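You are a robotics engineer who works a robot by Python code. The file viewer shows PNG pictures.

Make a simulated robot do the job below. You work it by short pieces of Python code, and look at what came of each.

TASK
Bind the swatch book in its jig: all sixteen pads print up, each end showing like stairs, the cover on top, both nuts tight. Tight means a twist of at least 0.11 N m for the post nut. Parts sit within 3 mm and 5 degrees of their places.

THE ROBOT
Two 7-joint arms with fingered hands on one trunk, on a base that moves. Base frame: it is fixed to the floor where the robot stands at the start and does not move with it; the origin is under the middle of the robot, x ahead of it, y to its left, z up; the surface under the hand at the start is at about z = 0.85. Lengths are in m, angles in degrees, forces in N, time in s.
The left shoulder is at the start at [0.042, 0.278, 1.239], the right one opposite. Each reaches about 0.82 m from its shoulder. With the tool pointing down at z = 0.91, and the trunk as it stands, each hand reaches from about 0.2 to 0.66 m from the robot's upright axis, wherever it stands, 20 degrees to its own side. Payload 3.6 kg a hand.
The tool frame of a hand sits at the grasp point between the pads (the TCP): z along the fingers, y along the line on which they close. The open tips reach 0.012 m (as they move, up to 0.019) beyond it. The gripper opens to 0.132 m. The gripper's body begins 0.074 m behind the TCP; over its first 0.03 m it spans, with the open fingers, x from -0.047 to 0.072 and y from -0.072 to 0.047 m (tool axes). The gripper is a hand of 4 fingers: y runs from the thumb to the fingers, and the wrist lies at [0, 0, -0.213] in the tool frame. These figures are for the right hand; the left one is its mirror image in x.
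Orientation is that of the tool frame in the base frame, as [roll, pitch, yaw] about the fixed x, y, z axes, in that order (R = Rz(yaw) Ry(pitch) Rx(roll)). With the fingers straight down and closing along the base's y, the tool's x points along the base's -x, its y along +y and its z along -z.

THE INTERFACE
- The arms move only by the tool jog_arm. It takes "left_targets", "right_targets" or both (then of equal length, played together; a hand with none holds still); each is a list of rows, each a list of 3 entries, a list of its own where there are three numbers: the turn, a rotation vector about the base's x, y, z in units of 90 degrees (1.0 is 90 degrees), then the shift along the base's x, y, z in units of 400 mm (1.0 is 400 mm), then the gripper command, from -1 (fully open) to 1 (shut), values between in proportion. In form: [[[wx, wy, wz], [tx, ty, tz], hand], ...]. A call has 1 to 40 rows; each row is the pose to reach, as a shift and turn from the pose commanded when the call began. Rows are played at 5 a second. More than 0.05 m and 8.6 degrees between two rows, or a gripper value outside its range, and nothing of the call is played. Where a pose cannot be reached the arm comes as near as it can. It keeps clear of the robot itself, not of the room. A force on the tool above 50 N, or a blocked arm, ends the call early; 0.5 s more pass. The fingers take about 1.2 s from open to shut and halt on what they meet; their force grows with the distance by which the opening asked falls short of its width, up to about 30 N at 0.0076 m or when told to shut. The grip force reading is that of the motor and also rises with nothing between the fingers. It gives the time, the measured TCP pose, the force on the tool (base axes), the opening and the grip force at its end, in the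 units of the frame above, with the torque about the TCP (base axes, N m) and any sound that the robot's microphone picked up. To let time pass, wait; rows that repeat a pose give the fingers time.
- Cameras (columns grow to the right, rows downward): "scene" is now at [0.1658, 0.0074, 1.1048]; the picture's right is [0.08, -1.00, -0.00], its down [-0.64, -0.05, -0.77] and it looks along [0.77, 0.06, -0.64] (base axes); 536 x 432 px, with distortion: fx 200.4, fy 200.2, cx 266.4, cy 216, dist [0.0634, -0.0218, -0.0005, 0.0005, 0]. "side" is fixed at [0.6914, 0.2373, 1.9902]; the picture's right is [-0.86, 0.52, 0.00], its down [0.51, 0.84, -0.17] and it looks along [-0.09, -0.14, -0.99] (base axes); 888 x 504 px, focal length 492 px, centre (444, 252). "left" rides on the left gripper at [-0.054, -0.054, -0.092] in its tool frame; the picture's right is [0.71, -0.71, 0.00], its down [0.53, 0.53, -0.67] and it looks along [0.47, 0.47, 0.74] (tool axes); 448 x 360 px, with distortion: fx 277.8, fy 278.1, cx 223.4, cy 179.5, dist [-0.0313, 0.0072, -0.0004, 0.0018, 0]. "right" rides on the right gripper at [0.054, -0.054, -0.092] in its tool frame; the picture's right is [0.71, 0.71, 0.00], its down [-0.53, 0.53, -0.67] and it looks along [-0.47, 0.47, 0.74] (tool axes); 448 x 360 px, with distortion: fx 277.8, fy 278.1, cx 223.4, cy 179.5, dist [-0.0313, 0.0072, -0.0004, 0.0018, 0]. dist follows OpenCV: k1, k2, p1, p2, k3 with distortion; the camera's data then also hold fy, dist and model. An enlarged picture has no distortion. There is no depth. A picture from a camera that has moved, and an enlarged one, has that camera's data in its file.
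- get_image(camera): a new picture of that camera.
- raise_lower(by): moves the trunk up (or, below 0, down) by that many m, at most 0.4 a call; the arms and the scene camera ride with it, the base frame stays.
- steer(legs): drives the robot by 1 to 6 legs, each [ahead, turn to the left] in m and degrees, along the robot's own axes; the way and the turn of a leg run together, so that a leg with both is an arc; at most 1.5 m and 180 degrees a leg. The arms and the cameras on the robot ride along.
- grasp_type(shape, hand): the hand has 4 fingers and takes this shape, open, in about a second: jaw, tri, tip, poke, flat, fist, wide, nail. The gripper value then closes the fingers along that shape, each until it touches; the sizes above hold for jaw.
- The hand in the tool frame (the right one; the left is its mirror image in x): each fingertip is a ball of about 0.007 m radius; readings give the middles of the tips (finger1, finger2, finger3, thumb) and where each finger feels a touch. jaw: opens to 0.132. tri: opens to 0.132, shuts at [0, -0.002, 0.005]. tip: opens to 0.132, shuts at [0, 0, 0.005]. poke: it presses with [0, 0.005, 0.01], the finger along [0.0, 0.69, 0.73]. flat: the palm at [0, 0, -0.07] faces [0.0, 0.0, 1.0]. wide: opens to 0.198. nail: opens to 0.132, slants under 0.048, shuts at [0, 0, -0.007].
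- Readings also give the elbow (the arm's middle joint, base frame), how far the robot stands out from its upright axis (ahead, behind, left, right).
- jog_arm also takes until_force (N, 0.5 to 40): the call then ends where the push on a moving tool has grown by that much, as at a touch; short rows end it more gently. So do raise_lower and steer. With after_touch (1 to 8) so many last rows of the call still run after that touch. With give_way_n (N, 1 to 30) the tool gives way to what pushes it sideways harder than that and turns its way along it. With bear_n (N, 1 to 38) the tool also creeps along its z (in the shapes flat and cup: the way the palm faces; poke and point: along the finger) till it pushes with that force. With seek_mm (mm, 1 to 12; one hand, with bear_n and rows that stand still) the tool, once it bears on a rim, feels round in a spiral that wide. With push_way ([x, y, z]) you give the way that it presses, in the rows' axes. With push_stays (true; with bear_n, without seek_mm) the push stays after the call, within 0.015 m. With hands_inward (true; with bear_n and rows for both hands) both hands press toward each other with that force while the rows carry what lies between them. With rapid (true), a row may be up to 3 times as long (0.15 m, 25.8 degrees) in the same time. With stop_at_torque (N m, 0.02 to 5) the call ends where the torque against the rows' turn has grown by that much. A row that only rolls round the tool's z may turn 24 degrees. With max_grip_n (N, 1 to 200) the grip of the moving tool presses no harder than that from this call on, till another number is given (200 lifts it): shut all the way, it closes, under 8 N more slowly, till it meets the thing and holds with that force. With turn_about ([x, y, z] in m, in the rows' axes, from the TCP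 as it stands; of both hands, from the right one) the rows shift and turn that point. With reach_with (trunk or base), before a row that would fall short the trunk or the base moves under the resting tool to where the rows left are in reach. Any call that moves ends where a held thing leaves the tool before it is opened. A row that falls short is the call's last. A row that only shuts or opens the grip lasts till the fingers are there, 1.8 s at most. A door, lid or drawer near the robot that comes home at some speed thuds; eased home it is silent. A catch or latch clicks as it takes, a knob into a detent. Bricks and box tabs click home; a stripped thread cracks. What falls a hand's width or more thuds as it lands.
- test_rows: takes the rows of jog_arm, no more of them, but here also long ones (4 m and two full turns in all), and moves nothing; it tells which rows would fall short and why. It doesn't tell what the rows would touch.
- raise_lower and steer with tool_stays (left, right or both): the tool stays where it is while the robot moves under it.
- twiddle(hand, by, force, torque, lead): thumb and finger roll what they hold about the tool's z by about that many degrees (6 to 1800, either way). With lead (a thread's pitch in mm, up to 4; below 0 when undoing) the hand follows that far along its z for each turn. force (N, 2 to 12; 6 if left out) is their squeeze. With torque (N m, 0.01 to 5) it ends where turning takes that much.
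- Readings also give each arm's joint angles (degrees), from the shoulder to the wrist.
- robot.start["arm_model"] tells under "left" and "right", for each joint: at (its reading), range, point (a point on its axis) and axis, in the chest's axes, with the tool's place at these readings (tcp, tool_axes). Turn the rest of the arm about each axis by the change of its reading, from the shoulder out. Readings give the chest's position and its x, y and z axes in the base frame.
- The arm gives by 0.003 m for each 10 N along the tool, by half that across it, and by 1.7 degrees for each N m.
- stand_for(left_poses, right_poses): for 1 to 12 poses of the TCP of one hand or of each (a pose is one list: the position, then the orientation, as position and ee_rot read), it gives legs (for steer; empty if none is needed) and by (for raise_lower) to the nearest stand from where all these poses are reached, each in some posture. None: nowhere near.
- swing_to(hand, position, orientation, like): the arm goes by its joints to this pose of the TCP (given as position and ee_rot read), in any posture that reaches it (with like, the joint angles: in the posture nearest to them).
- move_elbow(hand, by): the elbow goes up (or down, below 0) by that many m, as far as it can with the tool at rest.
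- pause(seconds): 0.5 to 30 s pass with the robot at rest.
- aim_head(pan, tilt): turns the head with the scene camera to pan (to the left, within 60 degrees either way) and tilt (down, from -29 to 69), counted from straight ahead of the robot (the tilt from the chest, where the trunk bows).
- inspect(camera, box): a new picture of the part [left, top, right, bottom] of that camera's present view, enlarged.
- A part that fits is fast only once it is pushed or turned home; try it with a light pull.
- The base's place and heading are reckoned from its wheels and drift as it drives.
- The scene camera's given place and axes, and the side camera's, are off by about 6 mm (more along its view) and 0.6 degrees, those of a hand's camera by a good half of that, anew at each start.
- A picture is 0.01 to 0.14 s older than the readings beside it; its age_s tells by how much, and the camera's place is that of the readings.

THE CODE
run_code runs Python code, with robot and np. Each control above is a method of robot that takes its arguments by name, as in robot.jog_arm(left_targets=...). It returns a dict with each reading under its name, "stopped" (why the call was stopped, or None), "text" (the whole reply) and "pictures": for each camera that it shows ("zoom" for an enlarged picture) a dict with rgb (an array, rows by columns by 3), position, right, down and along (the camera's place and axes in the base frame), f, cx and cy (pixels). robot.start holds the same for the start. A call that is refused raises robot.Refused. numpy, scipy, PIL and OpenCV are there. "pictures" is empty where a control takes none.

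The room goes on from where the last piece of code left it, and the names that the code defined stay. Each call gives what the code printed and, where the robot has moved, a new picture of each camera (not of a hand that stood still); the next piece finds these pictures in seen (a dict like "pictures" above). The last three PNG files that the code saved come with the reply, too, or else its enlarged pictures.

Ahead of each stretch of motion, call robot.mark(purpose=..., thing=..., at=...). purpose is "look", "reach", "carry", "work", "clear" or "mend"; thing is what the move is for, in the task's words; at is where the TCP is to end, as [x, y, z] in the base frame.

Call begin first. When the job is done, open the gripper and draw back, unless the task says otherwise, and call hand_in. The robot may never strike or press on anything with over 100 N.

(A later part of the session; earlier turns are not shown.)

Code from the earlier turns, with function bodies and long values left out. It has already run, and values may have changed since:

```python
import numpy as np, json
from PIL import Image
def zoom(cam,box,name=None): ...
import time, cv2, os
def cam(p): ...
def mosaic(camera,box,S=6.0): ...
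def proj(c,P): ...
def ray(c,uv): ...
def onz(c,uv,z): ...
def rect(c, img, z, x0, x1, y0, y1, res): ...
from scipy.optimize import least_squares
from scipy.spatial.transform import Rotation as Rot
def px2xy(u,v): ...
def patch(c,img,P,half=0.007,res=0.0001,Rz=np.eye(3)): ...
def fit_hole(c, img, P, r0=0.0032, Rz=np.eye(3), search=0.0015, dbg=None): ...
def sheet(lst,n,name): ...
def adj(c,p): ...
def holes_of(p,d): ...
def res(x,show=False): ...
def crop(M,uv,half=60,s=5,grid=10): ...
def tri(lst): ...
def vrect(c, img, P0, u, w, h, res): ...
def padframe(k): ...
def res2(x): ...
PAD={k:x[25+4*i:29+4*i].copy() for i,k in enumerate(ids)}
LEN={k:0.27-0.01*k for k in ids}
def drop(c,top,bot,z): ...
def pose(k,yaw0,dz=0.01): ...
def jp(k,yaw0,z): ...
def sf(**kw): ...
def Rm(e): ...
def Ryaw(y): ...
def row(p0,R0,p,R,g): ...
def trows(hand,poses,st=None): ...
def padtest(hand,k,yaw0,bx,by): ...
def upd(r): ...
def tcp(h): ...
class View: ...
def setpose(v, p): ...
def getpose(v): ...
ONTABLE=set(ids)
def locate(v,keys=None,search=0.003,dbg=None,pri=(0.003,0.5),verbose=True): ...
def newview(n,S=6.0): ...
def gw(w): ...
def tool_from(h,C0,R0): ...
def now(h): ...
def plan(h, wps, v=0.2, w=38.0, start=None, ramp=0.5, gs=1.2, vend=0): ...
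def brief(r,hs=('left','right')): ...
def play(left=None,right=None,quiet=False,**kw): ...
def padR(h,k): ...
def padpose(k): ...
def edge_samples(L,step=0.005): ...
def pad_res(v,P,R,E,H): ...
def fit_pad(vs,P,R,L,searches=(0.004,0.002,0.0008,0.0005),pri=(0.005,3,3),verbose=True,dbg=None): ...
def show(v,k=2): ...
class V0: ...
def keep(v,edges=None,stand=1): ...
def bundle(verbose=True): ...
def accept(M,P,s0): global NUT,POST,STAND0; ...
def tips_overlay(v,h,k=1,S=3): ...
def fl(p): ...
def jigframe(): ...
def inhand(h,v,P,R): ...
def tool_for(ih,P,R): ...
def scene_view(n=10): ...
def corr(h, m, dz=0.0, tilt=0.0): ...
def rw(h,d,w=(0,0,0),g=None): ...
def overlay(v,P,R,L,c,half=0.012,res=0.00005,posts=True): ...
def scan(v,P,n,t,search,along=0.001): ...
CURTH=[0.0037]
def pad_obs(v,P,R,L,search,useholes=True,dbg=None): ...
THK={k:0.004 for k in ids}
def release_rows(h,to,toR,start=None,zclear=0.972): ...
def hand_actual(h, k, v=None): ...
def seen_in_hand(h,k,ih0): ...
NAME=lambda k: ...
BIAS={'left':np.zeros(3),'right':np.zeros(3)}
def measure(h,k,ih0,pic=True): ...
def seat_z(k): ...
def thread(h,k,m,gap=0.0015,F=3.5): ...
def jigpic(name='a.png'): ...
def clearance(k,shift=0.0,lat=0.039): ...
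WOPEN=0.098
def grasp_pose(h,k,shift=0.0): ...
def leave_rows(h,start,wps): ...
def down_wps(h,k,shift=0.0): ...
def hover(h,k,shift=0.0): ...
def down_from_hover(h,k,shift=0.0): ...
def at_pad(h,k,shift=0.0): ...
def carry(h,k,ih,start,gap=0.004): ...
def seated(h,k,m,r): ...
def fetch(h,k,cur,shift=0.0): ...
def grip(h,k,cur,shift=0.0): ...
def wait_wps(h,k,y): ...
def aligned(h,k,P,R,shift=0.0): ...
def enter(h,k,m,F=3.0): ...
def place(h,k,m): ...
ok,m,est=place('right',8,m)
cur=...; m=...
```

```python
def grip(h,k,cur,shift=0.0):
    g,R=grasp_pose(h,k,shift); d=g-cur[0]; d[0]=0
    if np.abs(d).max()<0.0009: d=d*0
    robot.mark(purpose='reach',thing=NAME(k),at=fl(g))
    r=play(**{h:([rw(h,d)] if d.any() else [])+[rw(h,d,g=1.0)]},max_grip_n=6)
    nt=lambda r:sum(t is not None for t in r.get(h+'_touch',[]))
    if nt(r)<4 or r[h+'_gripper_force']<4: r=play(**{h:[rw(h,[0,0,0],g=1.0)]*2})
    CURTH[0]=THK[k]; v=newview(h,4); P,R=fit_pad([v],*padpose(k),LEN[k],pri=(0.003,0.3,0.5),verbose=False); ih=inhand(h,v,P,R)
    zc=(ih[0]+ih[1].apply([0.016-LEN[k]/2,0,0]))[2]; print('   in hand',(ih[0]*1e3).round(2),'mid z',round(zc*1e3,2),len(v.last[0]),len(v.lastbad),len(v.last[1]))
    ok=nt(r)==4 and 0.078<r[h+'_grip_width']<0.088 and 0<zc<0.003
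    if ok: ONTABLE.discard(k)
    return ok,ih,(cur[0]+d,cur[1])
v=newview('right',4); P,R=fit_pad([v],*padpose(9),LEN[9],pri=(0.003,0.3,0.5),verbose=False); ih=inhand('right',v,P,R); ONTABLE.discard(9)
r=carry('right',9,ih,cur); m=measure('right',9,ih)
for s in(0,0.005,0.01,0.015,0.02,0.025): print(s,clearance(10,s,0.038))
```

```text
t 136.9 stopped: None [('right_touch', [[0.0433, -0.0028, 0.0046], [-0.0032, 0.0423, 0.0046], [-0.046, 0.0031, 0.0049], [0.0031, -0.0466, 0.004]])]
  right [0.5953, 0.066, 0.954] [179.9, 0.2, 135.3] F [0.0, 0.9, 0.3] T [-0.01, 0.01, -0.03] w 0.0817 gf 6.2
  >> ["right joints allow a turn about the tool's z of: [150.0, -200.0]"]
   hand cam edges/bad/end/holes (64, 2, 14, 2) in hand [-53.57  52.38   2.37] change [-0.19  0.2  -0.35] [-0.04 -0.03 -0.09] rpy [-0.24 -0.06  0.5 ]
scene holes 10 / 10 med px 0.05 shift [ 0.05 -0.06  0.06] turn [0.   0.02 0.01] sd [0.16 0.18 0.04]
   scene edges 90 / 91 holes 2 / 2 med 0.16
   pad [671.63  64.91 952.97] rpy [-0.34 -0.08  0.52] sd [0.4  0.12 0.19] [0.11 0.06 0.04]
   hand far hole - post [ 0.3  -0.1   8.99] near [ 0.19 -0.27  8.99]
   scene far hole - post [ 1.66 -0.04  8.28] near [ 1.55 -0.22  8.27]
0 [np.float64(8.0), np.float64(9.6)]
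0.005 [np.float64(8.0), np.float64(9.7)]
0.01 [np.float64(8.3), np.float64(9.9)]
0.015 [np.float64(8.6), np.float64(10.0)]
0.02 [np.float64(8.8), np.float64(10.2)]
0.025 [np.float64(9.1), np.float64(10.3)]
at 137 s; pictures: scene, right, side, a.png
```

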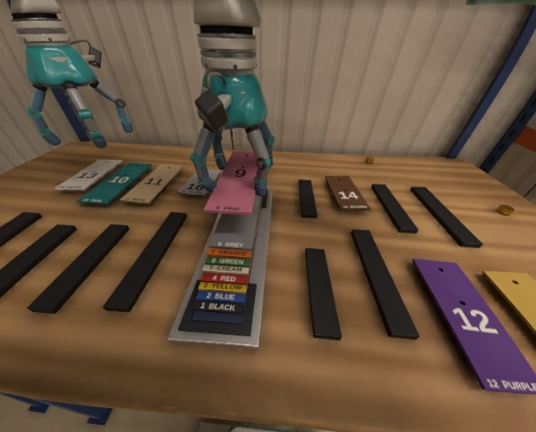

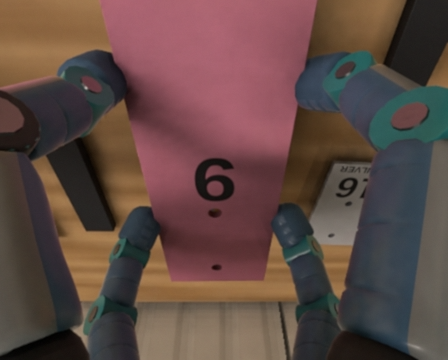

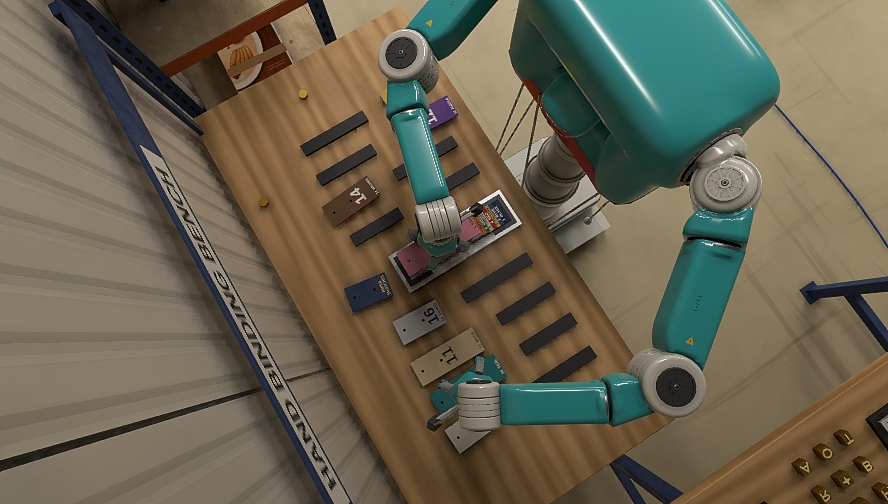

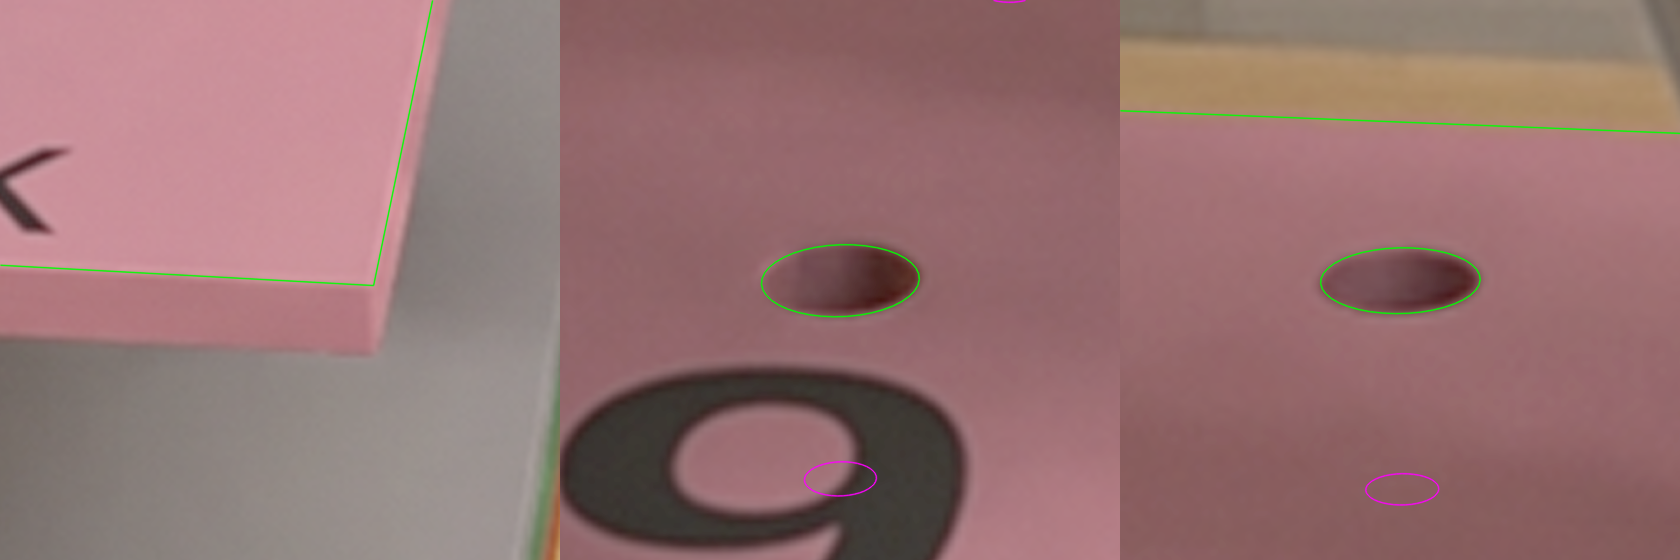

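```python
def measure(h,k,ih0,pic=True):
    ih,Ph,Rh,vh=seen_in_hand(h,k,ih0)
    vs=scene_view(); Ps,Rs=fit_pad([vs],Ph,Rh,LEN[k],searches=(0.003,0.0015,0.0008,0.0005),pri=(0.003,0.2,0.3),verbose=False)
    vd=newview('side'); P2,R2=fit_pad([vs,vd],Ps,Rs,LEN[k],searches=(0.0015,0.0008,0.0005),pri=(0.002,0.2,0.3))
    for nm,P_,R_ in(('hand',Ph,Rh),('scene',Ps,Rs),('both',P2,R2)):
        print('  ',nm,'far hole - post',((P_-POST['far'])*1e3).round(2),'near',((P_-0.048*R_[:,0]-POST['near'])*1e3).round(2))
    if pic: sheet([overlay(vs,P2,R2,LEN[k],c) for c in([0.016-LEN[k],-0.025,0],[-0.048,0,0])]+[overlay(vd,P2,R2,LEN[k],[0.006,0,0],half=0.016)],3,'a.png')
    return dict(ih=ih,Ph=Ph,Rh=Rh,P=P2,R=R2,vh=vh,vs=vs)
m=measure('right',9,m['ih'])
```

```text
hand cam edges/bad/end/holes (65, 1, 14, 2) in hand [-53.6   52.42   2.39] change [-0.02  0.04  0.03] [ 0.03 -0.   -0.  ] rpy [-0.26 -0.04  0.51]
scene holes 10 / 10 med px 0.05 shift [ 0.05 -0.06  0.06] turn [0.   0.02 0.01] sd [0.16 0.18 0.04]
   scene edges 91 / 91 holes 2 / 2 med 0.21
   side edges 78 / 81 holes 1 / 1 med 0.13
   pad [670.86  64.8  953.26] rpy [-0.39  0.04  0.6 ] sd [0.04 0.03 0.04] [0.1  0.02 0.02]
   hand far hole - post [ 0.34 -0.09  8.96] near [ 0.23 -0.26  8.98]
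   scene far hole - post [ 1.73 -0.02  8.22] near [ 1.62 -0.2   8.21]
   both far hole - post [ 0.88 -0.15  8.57] near [ 0.77 -0.39  8.65]
at 137 s; pictures: a.png
```

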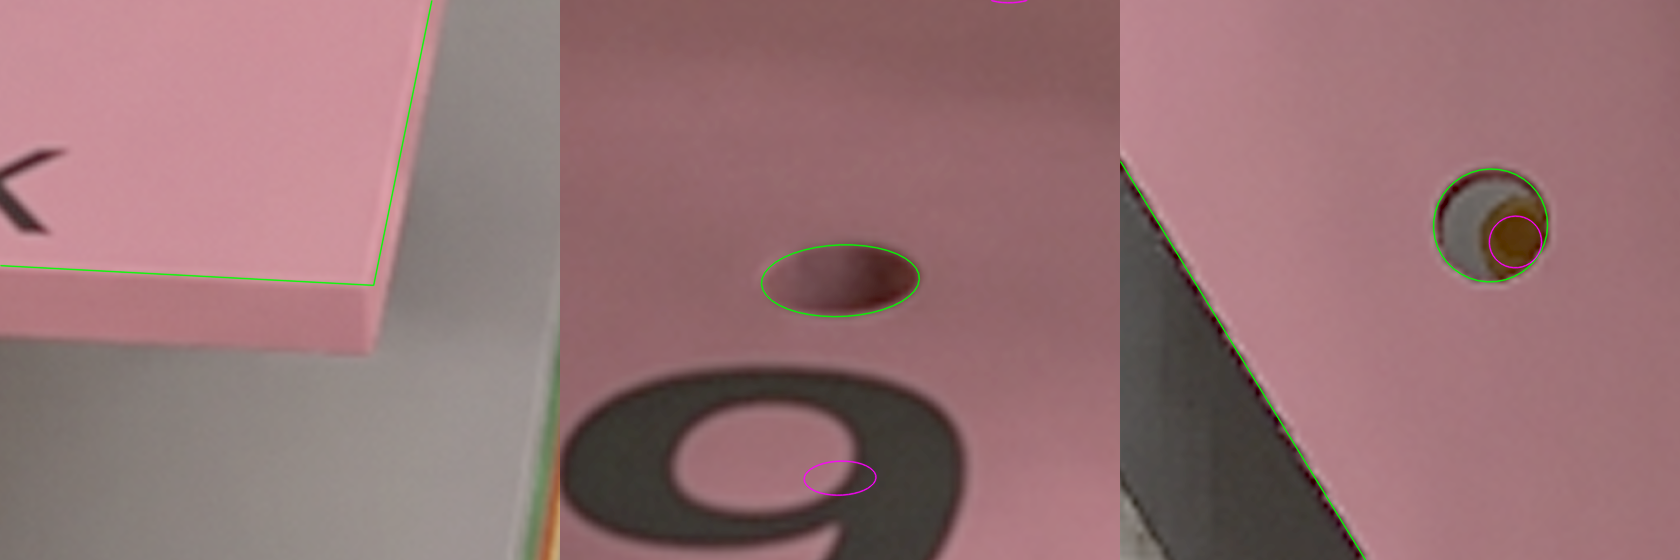

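```python
ok,m,est=place('right',9,m)
SH10=0.040
print(clearance(10,SH10,0.0371))
if ok:
    cur=hand_actual('left',10); g,R=grasp_pose('left',10,SH10)
    L=plan('left',[(g+[0,0,0.045],R,gw(0.091),0.02,0.12),(g+[0,0,0.016],None,None,0,0.06)],start=cur)
    robot.mark(purpose='reach',thing='pad 10',at=fl(g))
    r=play(right=leave_rows('right',est,hover('right',12)),left=L); print(r['left_fingertips'])
    cur=at_pad('left',10,SH10); jigpic('b.png')
    z=zoom('left',[0,0,448,300]); Image.fromarray(cv2.resize(z['rgb'],None,fx=3,fy=3,interpolation=cv2.INTER_CUBIC)).save('a.png')
```

```text
step [-0.82  0.53  0.  ] [-0.    0.   -0.29] down 11.1
t 138.8 stopped: None [('right_touch', [[0.0439, -0.003, 0.0049], [-0.0032, 0.0424, 0.0056], [-0.0452, 0.0034, 0.0049], [0.0035, -0.0459, 0.0052]])]
  right [0.5943, 0.0656, 0.9425] [179.9, 0.2, 134.8] F [-0.2, 0.4, -1.8] T [0.0, 0.03, -0.01] w 0.0817 gf 6.0
  >> ["right joints allow a turn about the tool's z of: [150.0, -200.0]"]
   hand cam edges/bad/end/holes (66, 2, 14, 0) in hand [-53.72  52.7    2.45] change [-0.13  0.28  0.06] [ 0.09 -0.07 -0.05] rpy [-0.44  0.01  0.22]
scene holes 10 / 10 med px 0.05 shift [ 0.07 -0.05  0.07] turn [0.   0.01 0.01] sd [0.17 0.18 0.04]
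   scene edges 90 / 91 holes 0 / 0 med 0.25
   side edges 69 / 72 holes 1 / 1 med 0.25
   pad [670.    64.82 942.32] rpy [-0.47  0.03  0.16] sd [0.05 0.05 0.06] [0.11 0.02 0.03]
   hand far hole - post [ 0.86 -0.2  -1.8 ] near [ 0.75 -0.13 -1.74]
   scene far hole - post [ 0.8  -0.03 -2.69] near [ 0.68  0.16 -2.72]
   both far hole - post [ 0.02 -0.13 -2.37] near [-0.09 -0.   -2.3 ]
   step [ 0.03 -0.07  0.  ] [-0.    0.    0.15] down 38.1 rows 10
t 142.1 stopped: None [('right_touch', [[0.0415, -0.0034, 0.0044], [-0.0038, 0.0418, 0.0045], [-0.0459, 0.0032, 0.0051], [0.0025, -0.0454, 0.0047]])]
  right [0.5954, 0.0661, 0.9059] [179.9, 0.2, 135.3] F [-0.7, -0.7, 1.2] T [0.01, 0.01, -0.02] w 0.0816 gf 6.4
  >> ["right joints allow a turn about the tool's z of: [150.0, -200.0]"]
   hand cam edges/bad/end/holes (64, 0, 13, 0) in hand [-53.84  52.48   2.22] change [-0.12 -0.22 -0.24] [-0.33  0.17  0.02] rpy [-0.09 -0.18  0.58]
   hole-post [-0.6  1.6] gap mm 1.4
[np.float64(10.8), np.float64(11.7)]
   left edges 66 bad 0 holes 1 tool by pad [697.9 360.8 968.4] minus reading [0.36 2.32 1.15] [-0.01  0.06 -0.01]
t 145.8 stopped: None []
  left [0.7383, 0.3609, 0.8826] [-179.7, -0.3, -134.7] F [0.1, -0.3, 0.1] T [0.02, -0.01, 0.0] w 0.0905 gf 0.1
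  right [0.4558, -0.2278, 0.9666] [179.9, -0.2, 132.7] F [-0.5, 0.8, 0.1] T [0.0, 0.0, -0.05] w 0.098 gf 0.0
  >> ["left joints allow a turn about the tool's z of: [140.0, -200.0]", "right joints allow a turn about the tool's z of: [130.0, -210.0]"]
[[-0.0514, 0.0003, 0.004], [-0.0004, 0.0524, 0.0053], [0.052, -0.0004, 0.0053], [0.0006, -0.0516, 0.0049]]
   left edges 90 bad 0 holes 0 tool by pad [737.3 360.7 882.6] minus reading [-1.13  0.95 -0.73] [ 0.04 -0.08  0.02]
   off by [-1.55  0.26 15.14] [-0.38  0.1  -0.03]
at 146 s; pictures: scene, right, left, side, b.png, a.png
```

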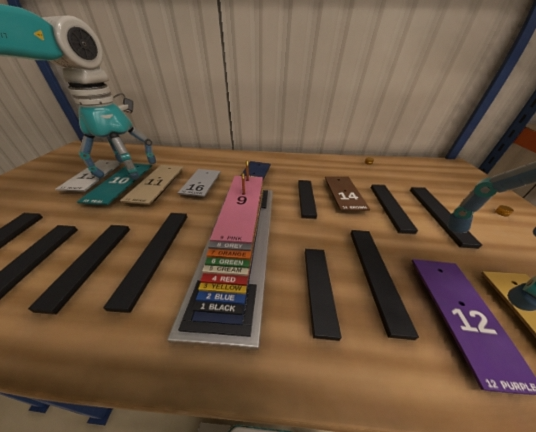

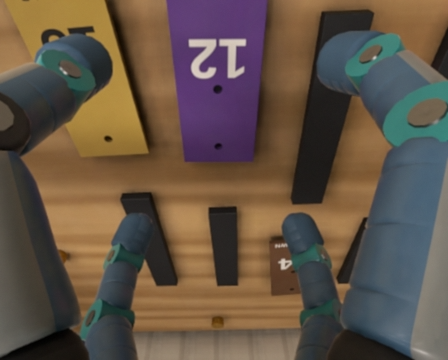

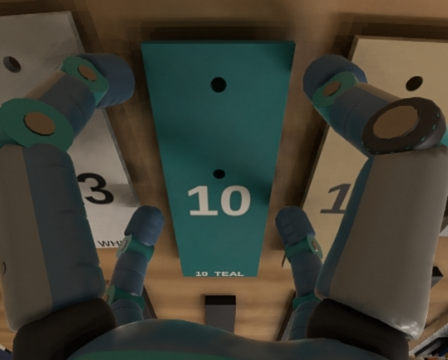

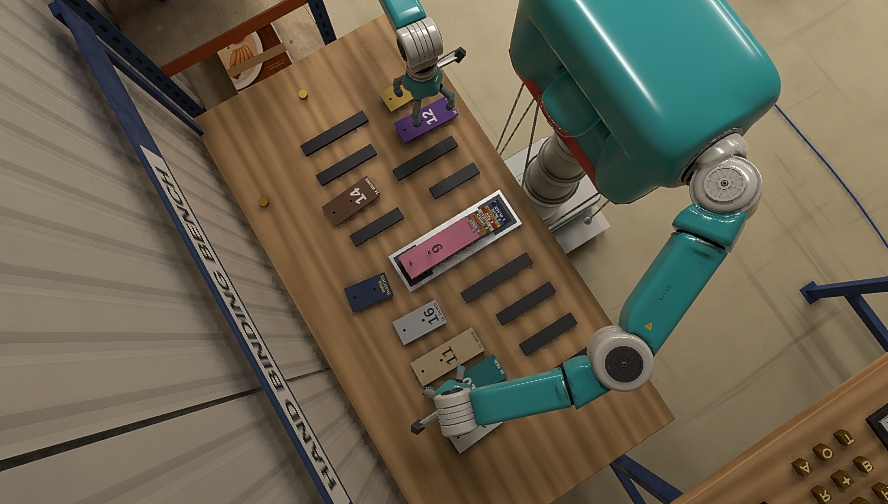

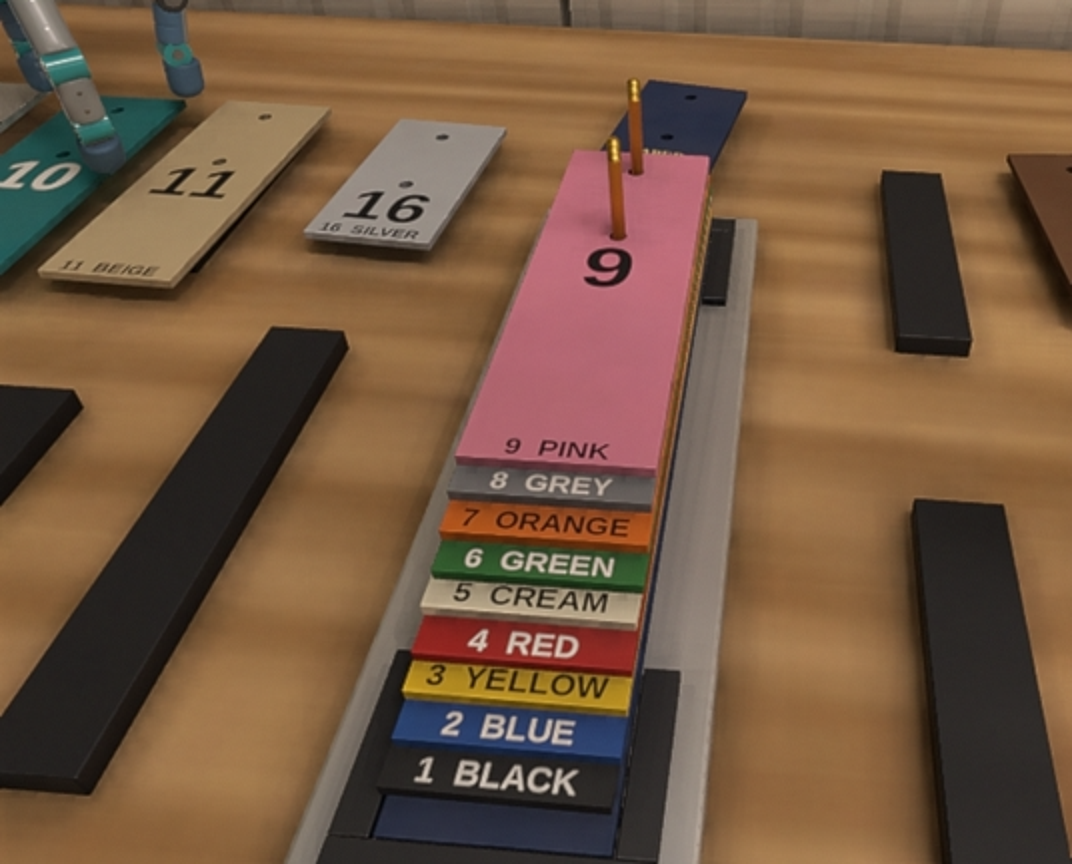

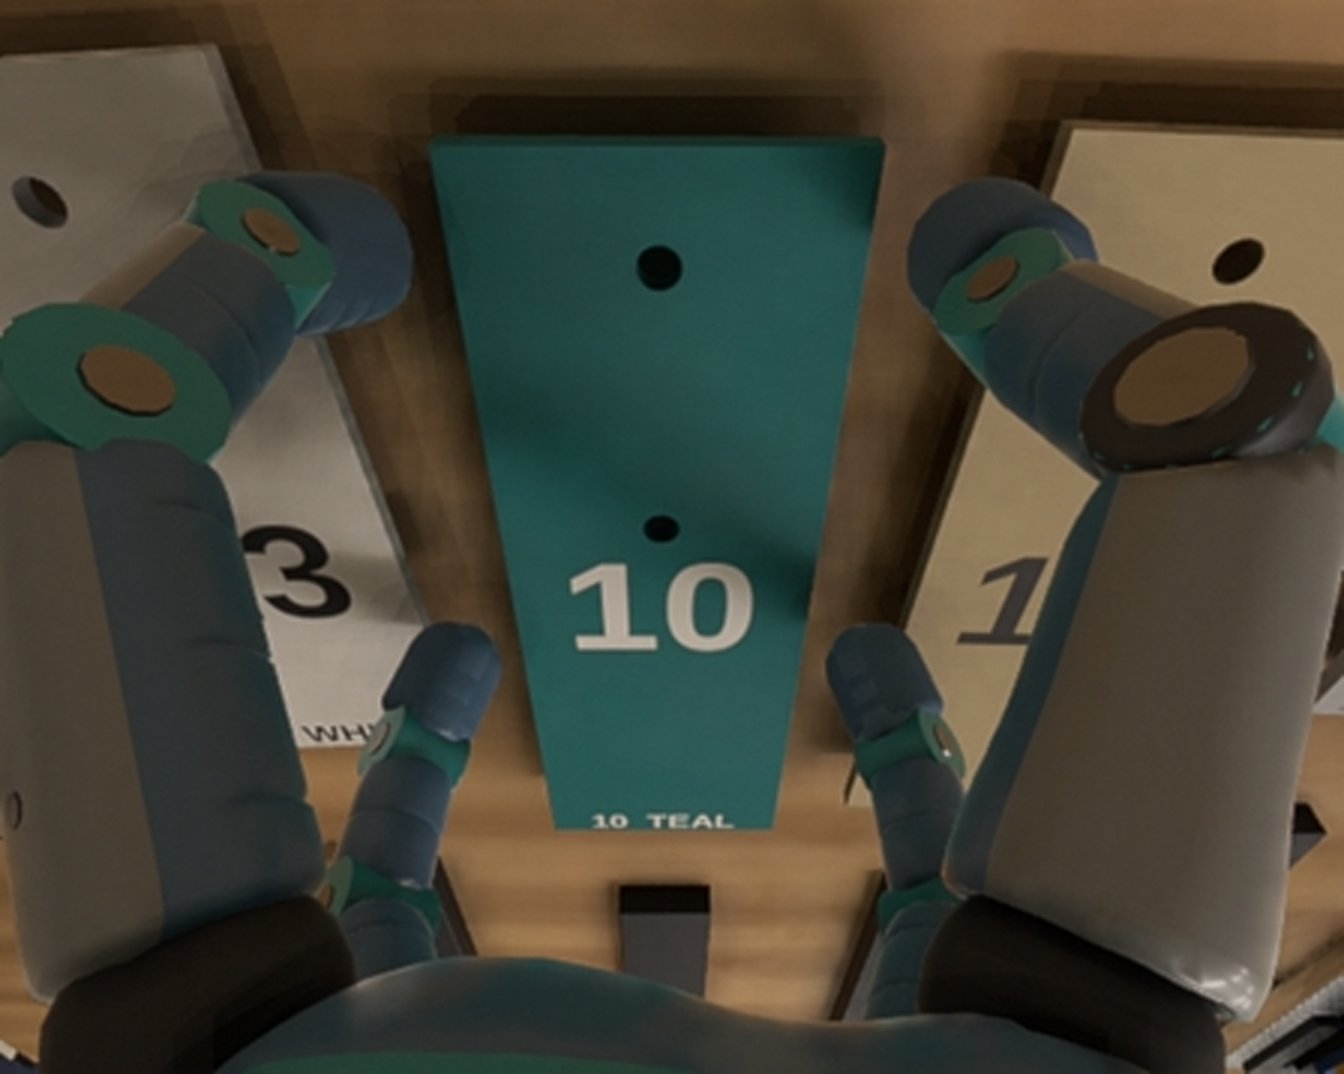

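```python
CURTH[0]=0.004; v=newview('left',4); dbg=[]
P,R=fit_pad([v],*padpose(10),LEN[10],searches=(0.002,0.001,0.0006,0.0005),pri=(0.003,0.3,0.5),dbg=dbg)
for mm in([0,0,0],[-0.048,0,0]):
    o=v.hole(P+R@np.array(mm),R,0.002); print(o and ((o['P']-P-R@np.array(mm))*1e3,o['r'],o['e']))
sheet([overlay(v,P,R,LEN[10],c,posts=False) for c in([0.008,0,0],[-0.048,0,0],[-0.154,0.022,0])],3,'a.png')
cur=hand_actual('left',10,v); print((cur[0]-g)*1e3)
```

```text
left edges 90 / 90 holes 0 / 2 med 0.21
   pad [769.   359.69 866.21] rpy [-0.03  0.08  0.32] sd [0.02 0.02 0.05] [0.13 0.03 0.01]
(array([-1.25584206, -0.07049283,  0.00179487]), np.float64(0.0032792842764286217), np.float64(3.45229858191388e-05))
(array([-1.41175266, -0.02888027,  0.00199246]), np.float64(0.003290289435080215), np.float64(3.8787838005296394e-05))
   left edges 90 bad 0 holes 0 tool by pad [737.3 360.7 882.6] minus reading [-1.13  0.95 -0.74] [ 0.03 -0.08  0.02]
[-1.55619394  0.26497132 15.13920215]
at 146 s; pictures: a.png
```

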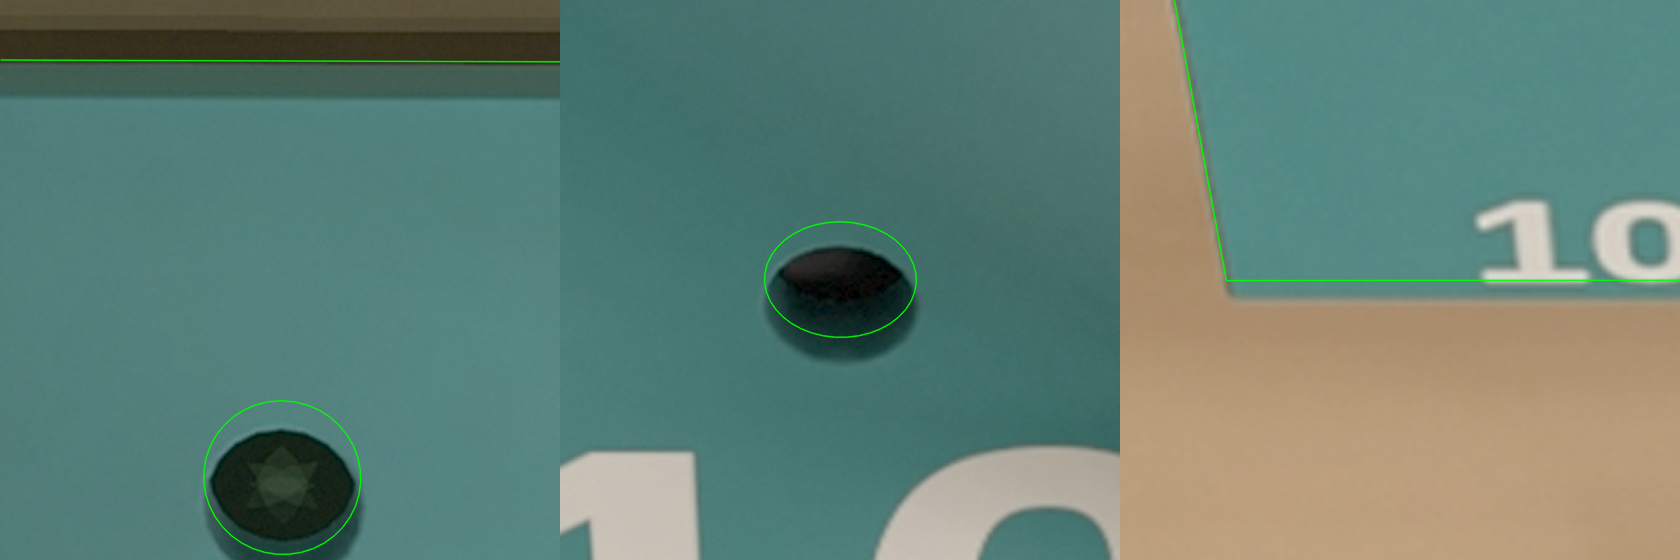

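```python
def fit_pad(vs,P,R,L,searches=(0.004,0.002,0.0008,0.0005),pri=(0.005,3,3),verbose=True,dbg=None):
    P0,R0=P.copy(),R.copy(); p=np.zeros(6)
    def pose(p): return P0+p[:3],Rot.from_rotvec(p[3:]).as_matrix()@R0
    for s in searches:
        OB=[pad_obs(v,*pose(p),L,s) for v in vs]
        def f(p):
            r=[]
            for v,(E,H) in zip(vs,OB):
                r.append(pad_res(v,*pose(p),E,[])/0.5)
                if H: r.append(np.tile(pad_res(v,*pose(p),[],H)/3/0.5,25 if s>0.0007 else 9))
            return np.r_[np.concatenate(r),p[:3]/pri[0],p[3:5]/np.radians(pri[1]),p[5]/np.radians(pri[2])]
        for fs in ((20,6,2) if s>0.0015 else (3,1.5)):
            so=least_squares(f,p,x_scale=0.001,loss='cauchy',f_scale=fs); p=so.x
    P,R=pose(p); sd=np.sqrt(np.diag(np.linalg.inv(so.jac.T@so.jac)))
    for v,o in zip(vs,OB):
        r=pad_res(v,P,R,*o); ne=len(o[0]); v.last=([e for e,q in zip(o[0],r) if abs(q)<1.2],[h for i,h in enumerate(o[1]) if np.abs(r[ne+2*i:ne+2*i+2]).max()<4]); v.lastbad=[e for e,q in zip(o[0],r) if abs(q)>=1.2]
        if verbose: print('  ',v.name,'edges',len(v.last[0]),'/',ne,'holes',len(v.last[1]),'/',len(o[1]),'med',np.round(np.median(np.abs(r)),2) if len(r) else None)
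    if verbose: print('   pad',(P*1e3).round(2),'rpy',Rot.from_matrix(R).as_euler('xyz',degrees=True).round(2),'sd',(sd[:3]*1e3).round(2),np.degrees(sd[3:]).round(2))
    return P,R
cur=hand_actual('left',10,v); g,R=grasp_pose('left',10,SH10); d=g-cur[0]+[0,-0.0003,0]; print(d*1e3)
if len(v.last[1])==2 and abs(d[0])<0.002:
    w=(R*cur[1].inv()).as_rotvec(degrees=True)*0
    rows=[rw('left',np.r_[d[:2],-z],w) for z in np.linspace(0.001,-d[2],7)]
    robot.mark(purpose='reach',thing='pad 10',at=fl(g))
    r=play(left=rows,until_force=2.5)
    cur=at_pad('left',10,SH10)
    vd=newview('side'); vs=newview('scene')
    for k in(11,13): fit_pad([vs],*padpose(k),LEN[k],searches=(0.002,0.001,0.0005),pri=(0.002,2,1)); print('   map',(PAD[k][:3]*1e3).round(2),np.degrees(PAD[k][3]).round(2))
    z=zoom('scene',[50,125,190,225]); Image.fromarray(z['rgb']).resize((1072,864)).save('a.png')
```

```text
left edges 109 bad 1 holes 2 tool by pad [738.6 360.8 882.6] minus reading [ 0.13  1.01 -0.77] [-0.08 -0.11  0.03]
[  0.28763136  -0.59368385 -15.08776772]
t 147.7 stopped: None []
  left [0.7381, 0.36, 0.8673] [-179.7, -0.3, -134.7] F [-0.2, -0.6, 0.3] T [0.01, -0.04, 0.01] w 0.0905 gf 0.0
  >> ["left joints allow a turn about the tool's z of: [140.0, -200.0]"]
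   left edges 104 bad 6 holes 2 tool by pad [739.3 359.6 867. ] minus reading [-0.89  0.97  0.86] [-0.07 -0.02  0.02]
   off by [ 0.4  -0.84 -0.45] [-0.32  0.02  0.06]
   scene edges 137 / 137 holes 2 / 2 med 0.15
   pad [770.81 281.3  865.03] rpy [ 0.07 -0.04 -1.47] sd [0.57 0.36 0.31] [0.08 0.06 0.07]
   map [769.68 280.58 865.52] -1.38
   scene edges 113 / 113 holes 1 / 1 med 0.17
   pad [777.   443.16 865.12] rpy [ 0.03 -0.05  3.42] sd [0.73 0.71 0.39] [0.07 0.06 0.11]
   map [775.99 442.03 865.5 ] 3.35
at 148 s; pictures: scene, left, side, a.png
```

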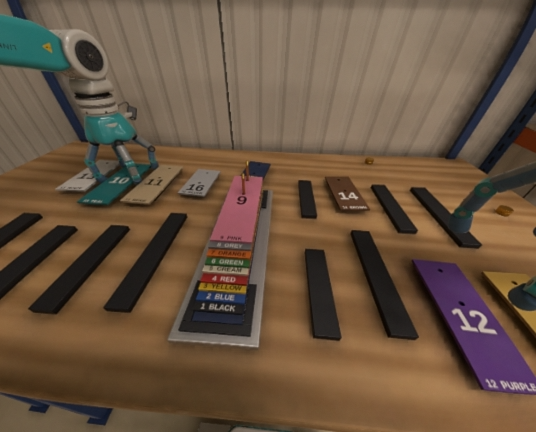

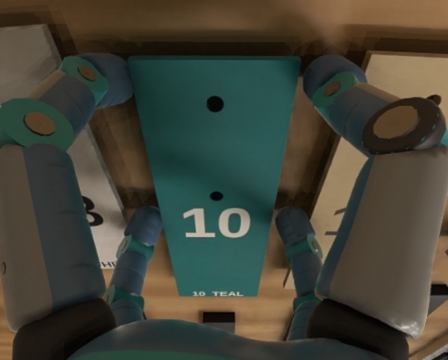

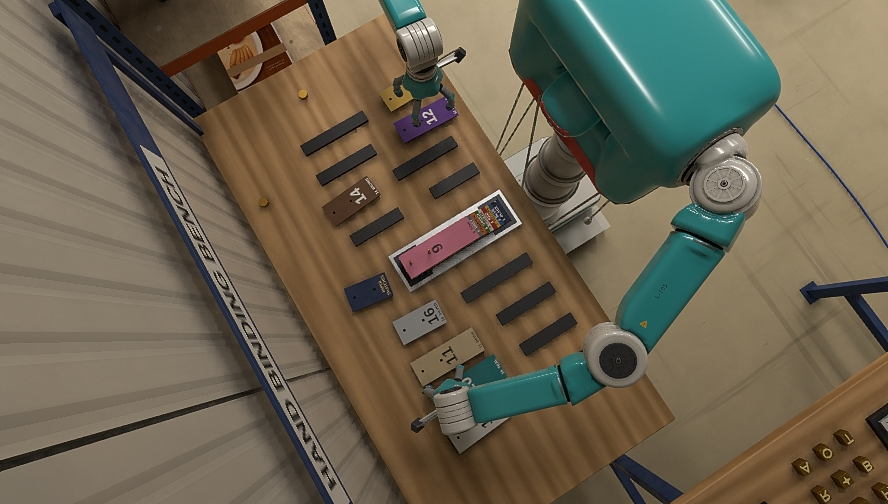

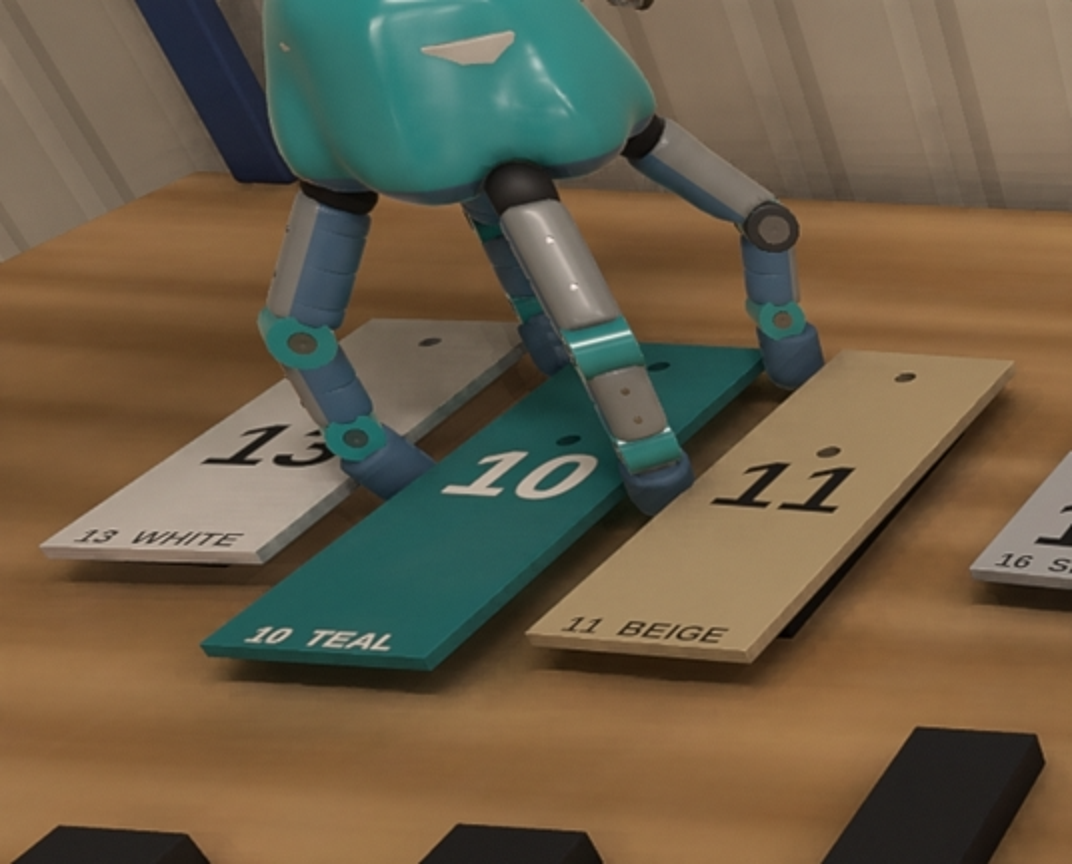

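```python
m=fetch('left',10,cur,SH10)
```

```text
t 148.6 stopped: None [('left_touch', [[-0.0439, -0.0028, 0.0045], [0.0026, 0.0433, 0.005], [0.0435, 0.0032, 0.0056], [-0.0027, -0.0457, 0.005]])]
  left [0.7382, 0.3602, 0.8675] [-179.7, -0.3, -134.7] F [0.0, 0.2, 0.2] T [-0.03, -0.02, -0.01] w 0.0834 gf 5.9
  >> ["left joints allow a turn about the tool's z of: [140.0, -200.0]"]
   in hand [-19.92 -21.33   1.61] mid z 1.58 96 9 2
t 152.3 stopped: None [('left_touch', [[-0.0436, -0.0032, 0.0046], [0.0033, 0.0431, 0.0062], [0.0436, 0.0031, 0.0056], [-0.003, -0.0446, 0.0054]])]
  left [0.6383, 0.0653, 0.9558] [-179.7, -0.2, -134.7] F [0.7, -0.1, 0.2] T [0.0, -0.04, 0.0] w 0.0819 gf 6.0
  >> ["left joints allow a turn about the tool's z of: [190.0, -160.0]"]
   hand cam edges/bad/end/holes (97, 7, 38, 2) in hand [-20.05 -21.49   1.42] change [-0.13 -0.16 -0.2 ] [0.33 0.08 0.04] rpy [-0.36 -0.07 -0.04]
scene holes 10 / 10 med px 0.05 shift [ 0.06 -0.09 -0.01] turn [0.01 0.02 0.01] sd [0.19 0.19 0.06]
   scene edges 93 / 94 holes 1 / 1 med 0.24
   side edges 58 / 59 holes 0 / 0 med 0.19
   pad [669.35  64.23 952.86] rpy [-0.53 -0.17 -0.08] sd [0.05 0.04 0.04] [0.09 0.02 0.03]
   hand far hole - post [-2.12 -1.51  8.58] near [-2.24 -1.22  8.57]
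   scene far hole - post [ 0.07 -0.58  7.87] near [-0.04 -0.25  7.72]
   both far hole - post [-0.62 -0.72  8.17] near [-0.74 -0.39  8.08]
at 152 s; pictures: scene, left, side, a.png
```

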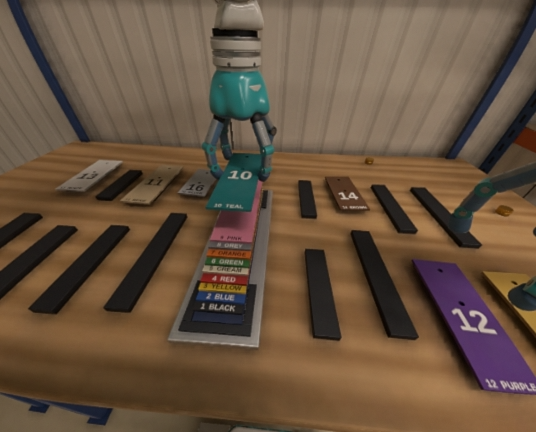

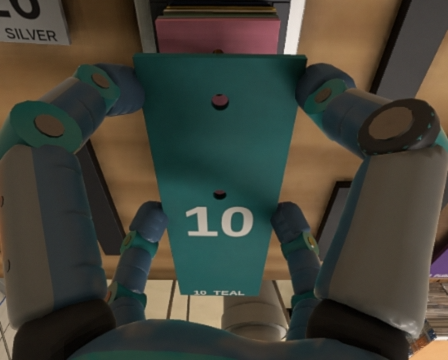

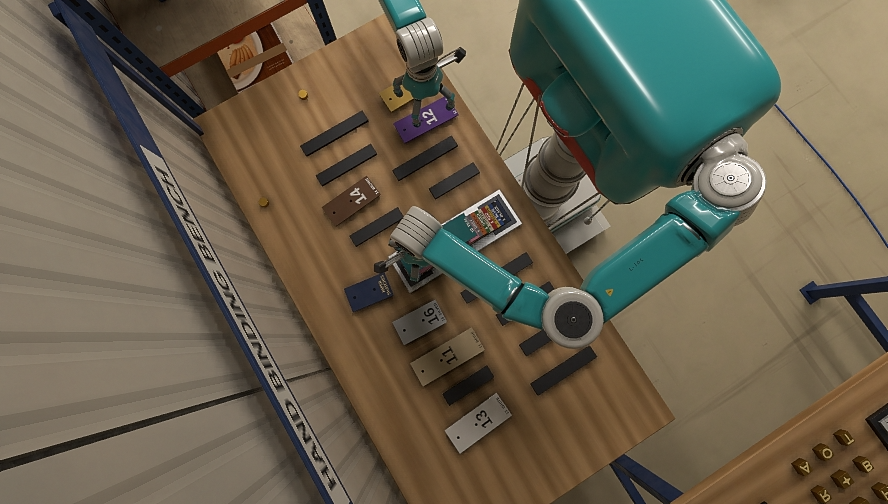

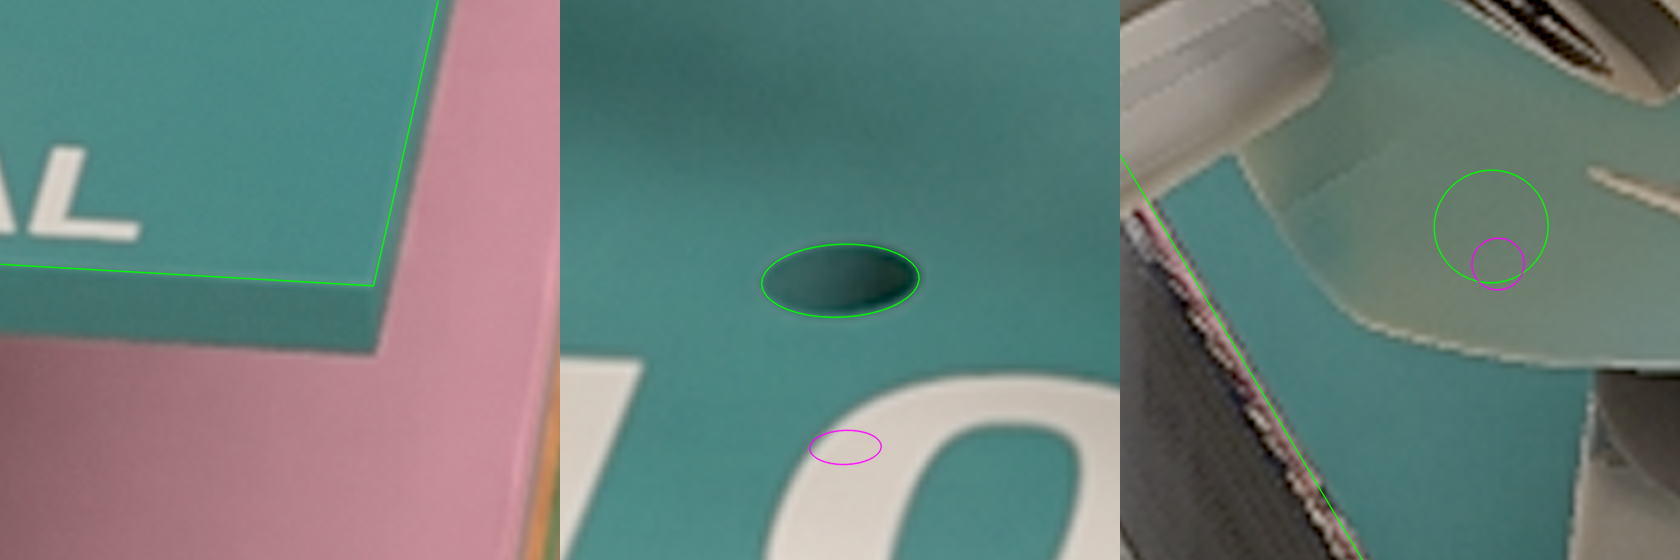

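```python
BIAS['left']=np.array([-0.0005,0,0])
ok,m,est=place('left',10,m)
if ok:
    rows=leave_rows('left',est,down_wps('left',11)); t_=robot.test_rows(left_targets=rows)['text']; print(t_.split('\n')[0])
    if 'every row' in t_:
        robot.mark(purpose='reach',thing='pad 11',at=fl(grasp_pose('left',11)[0]))
        r=play(left=rows)
        cur=at_pad('left',11); jigpic('b.png')
        m=fetch('left',11,cur)
```

```text
step [0.67 0.52 0.  ] [0.   0.   0.39] down 10.7
t 154.2 stopped: None [('left_touch', [[-0.0442, -0.003, 0.0049], [0.0024, 0.0441, 0.0052], [0.0438, 0.0028, 0.0056], [-0.0022, -0.0447, 0.0048]])]
  left [0.6395, 0.066, 0.9444] [-179.7, -0.3, -134.2] F [0.0, -0.1, 0.0] T [0.01, -0.03, 0.01] w 0.0816 gf 6.2
  >> ["left joints allow a turn about the tool's z of: [190.0, -160.0]"]
   hand cam edges/bad/end/holes (97, 9, 38, 1) in hand [-20.19 -21.46   1.37] change [-0.14  0.04 -0.04] [-0.07  0.07 -0.08] rpy [-0.16 -0.07  0.62]
scene holes 10 / 10 med px 0.07 shift [ 0.12 -0.19  0.05] turn [0.01 0.02 0.01] sd [0.2  0.19 0.06]
   scene edges 94 / 95 holes 0 / 0 med 0.22
   side edges 60 / 60 holes 0 / 0 med 0.17
   pad [670.68  65.38 942.06] rpy [-0.29 -0.05  0.52] sd [0.05 0.06 0.05] [0.1  0.02 0.03]
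   hand far hole - post [-0.68 -1.04 -1.86] near [-0.79 -1.3  -1.86]
   scene far hole - post [ 1.73  0.66 -3.11] near [ 1.62  0.51 -3.2 ]
   both far hole - post [ 0.7   0.44 -2.63] near [ 0.59  0.26 -2.62]
   step [-0.65 -0.33  0.  ] [ 0.   -0.   -0.21] down 33.7 rows 10
t 156.7 stopped: None [('left_touch', [[-0.0436, -0.0027, 0.005], [0.0026, 0.045, 0.0053], [0.0442, 0.003, 0.005], [-0.0033, -0.0452, 0.0052]])]
  left [0.637, 0.0655, 0.9111] [-179.7, -0.3, -134.2] F [0.4, 0.5, 0.8] T [-0.01, -0.01, -0.01] w 0.0812 gf 6.0
  >> ["left joints allow a turn about the tool's z of: [190.0, -170.0]"]
   hand cam edges/bad/end/holes (93, 12, 34, 2) in hand [-20.28 -21.38   1.22] change [-0.1   0.07 -0.15] [-0.1  -0.25  0.05] rpy [ 0.01 -0.09  0.5 ]
   hole-post [-2.  -1.4] gap mm 1.9
every row is in reach
t 161.5 stopped: None []
  left [0.7042, 0.2826, 0.8681] [179.9, 0.0, -136.3] F [-0.4, -0.4, -0.9] T [-0.03, 0.01, -0.02] w 0.0958 gf 0.1
  >> ["left joints allow a turn about the tool's z of: [160.0, -190.0]"]
   left edges 70 bad 0 holes 1 tool by pad [705.  282.3 867.8] minus reading [0.4  1.1  0.01] [-0.06 -0.08 -0.02]
   off by [-0.67  0.19  0.38] [ 0.08  0.07 -0.04]
t 162.6 stopped: None [('left_touch', [[-0.0444, -0.005, 0.0052], [0.0045, 0.0442, 0.0045], [0.0449, 0.0036, 0.0053], [-0.0029, -0.0456, 0.0045]])]
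  left [0.7041, 0.2826, 0.8682] [179.9, 0.0, -136.3] F [0.0, 0.1, 0.6] T [0.0, 0.01, -0.03] w 0.0847 gf 5.8
  >> ["left joints allow a turn about the tool's z of: [160.0, -190.0]"]
   in hand [-45.11 -46.92   2.36] mid z 2.31 63 4 1
t 165.9 stopped: None [('left_touch', [[-0.0434, -0.0036, 0.0051], [0.0032, 0.0429, 0.0049], [0.045, 0.0029, 0.0046], [-0.003, -0.0463, 0.0061]])]
  left [0.6023, 0.0643, 0.9559] [-179.9, 0.2, -134.9] F [0.1, 0.0, -0.1] T [-0.01, 0.03, -0.04] w 0.0822 gf 6.0
  >> ["left joints allow a turn about the tool's z of: [200.0, -150.0]"]
   hand cam edges/bad/end/holes (53, 7, 14, 1) in hand [-44.85 -47.13   2.73] change [ 0.25 -0.21  0.37] [-0.14  0.04  0.14] rpy [ 0.08  0.11 -0.04]
scene holes 8 / 8 med px 0.05 shift [ 0.05 -0.2  -0.04] turn [0.01 0.01 0.02] sd [0.16 0.18 0.05]
   scene edges 83 / 84 holes 2 / 2 med 0.28
   side edges 47 / 48 holes 1 / 1 med 0.18
   pad [669.5   63.96 952.57] rpy [ 0.13 -0.03  0.08] sd [0.05 0.03 0.04] [0.09 0.02 0.03]
   hand far hole - post [-1.53 -1.58  7.57] near [-1.64 -1.3   7.71]
   scene far hole - post [ 0.34 -0.91  7.54] near [ 0.23 -0.61  7.48]
   both far hole - post [-0.47 -0.98  7.88] near [-0.59 -0.79  7.91]
at 166 s; pictures: scene, left, side, b.png, a.png
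```

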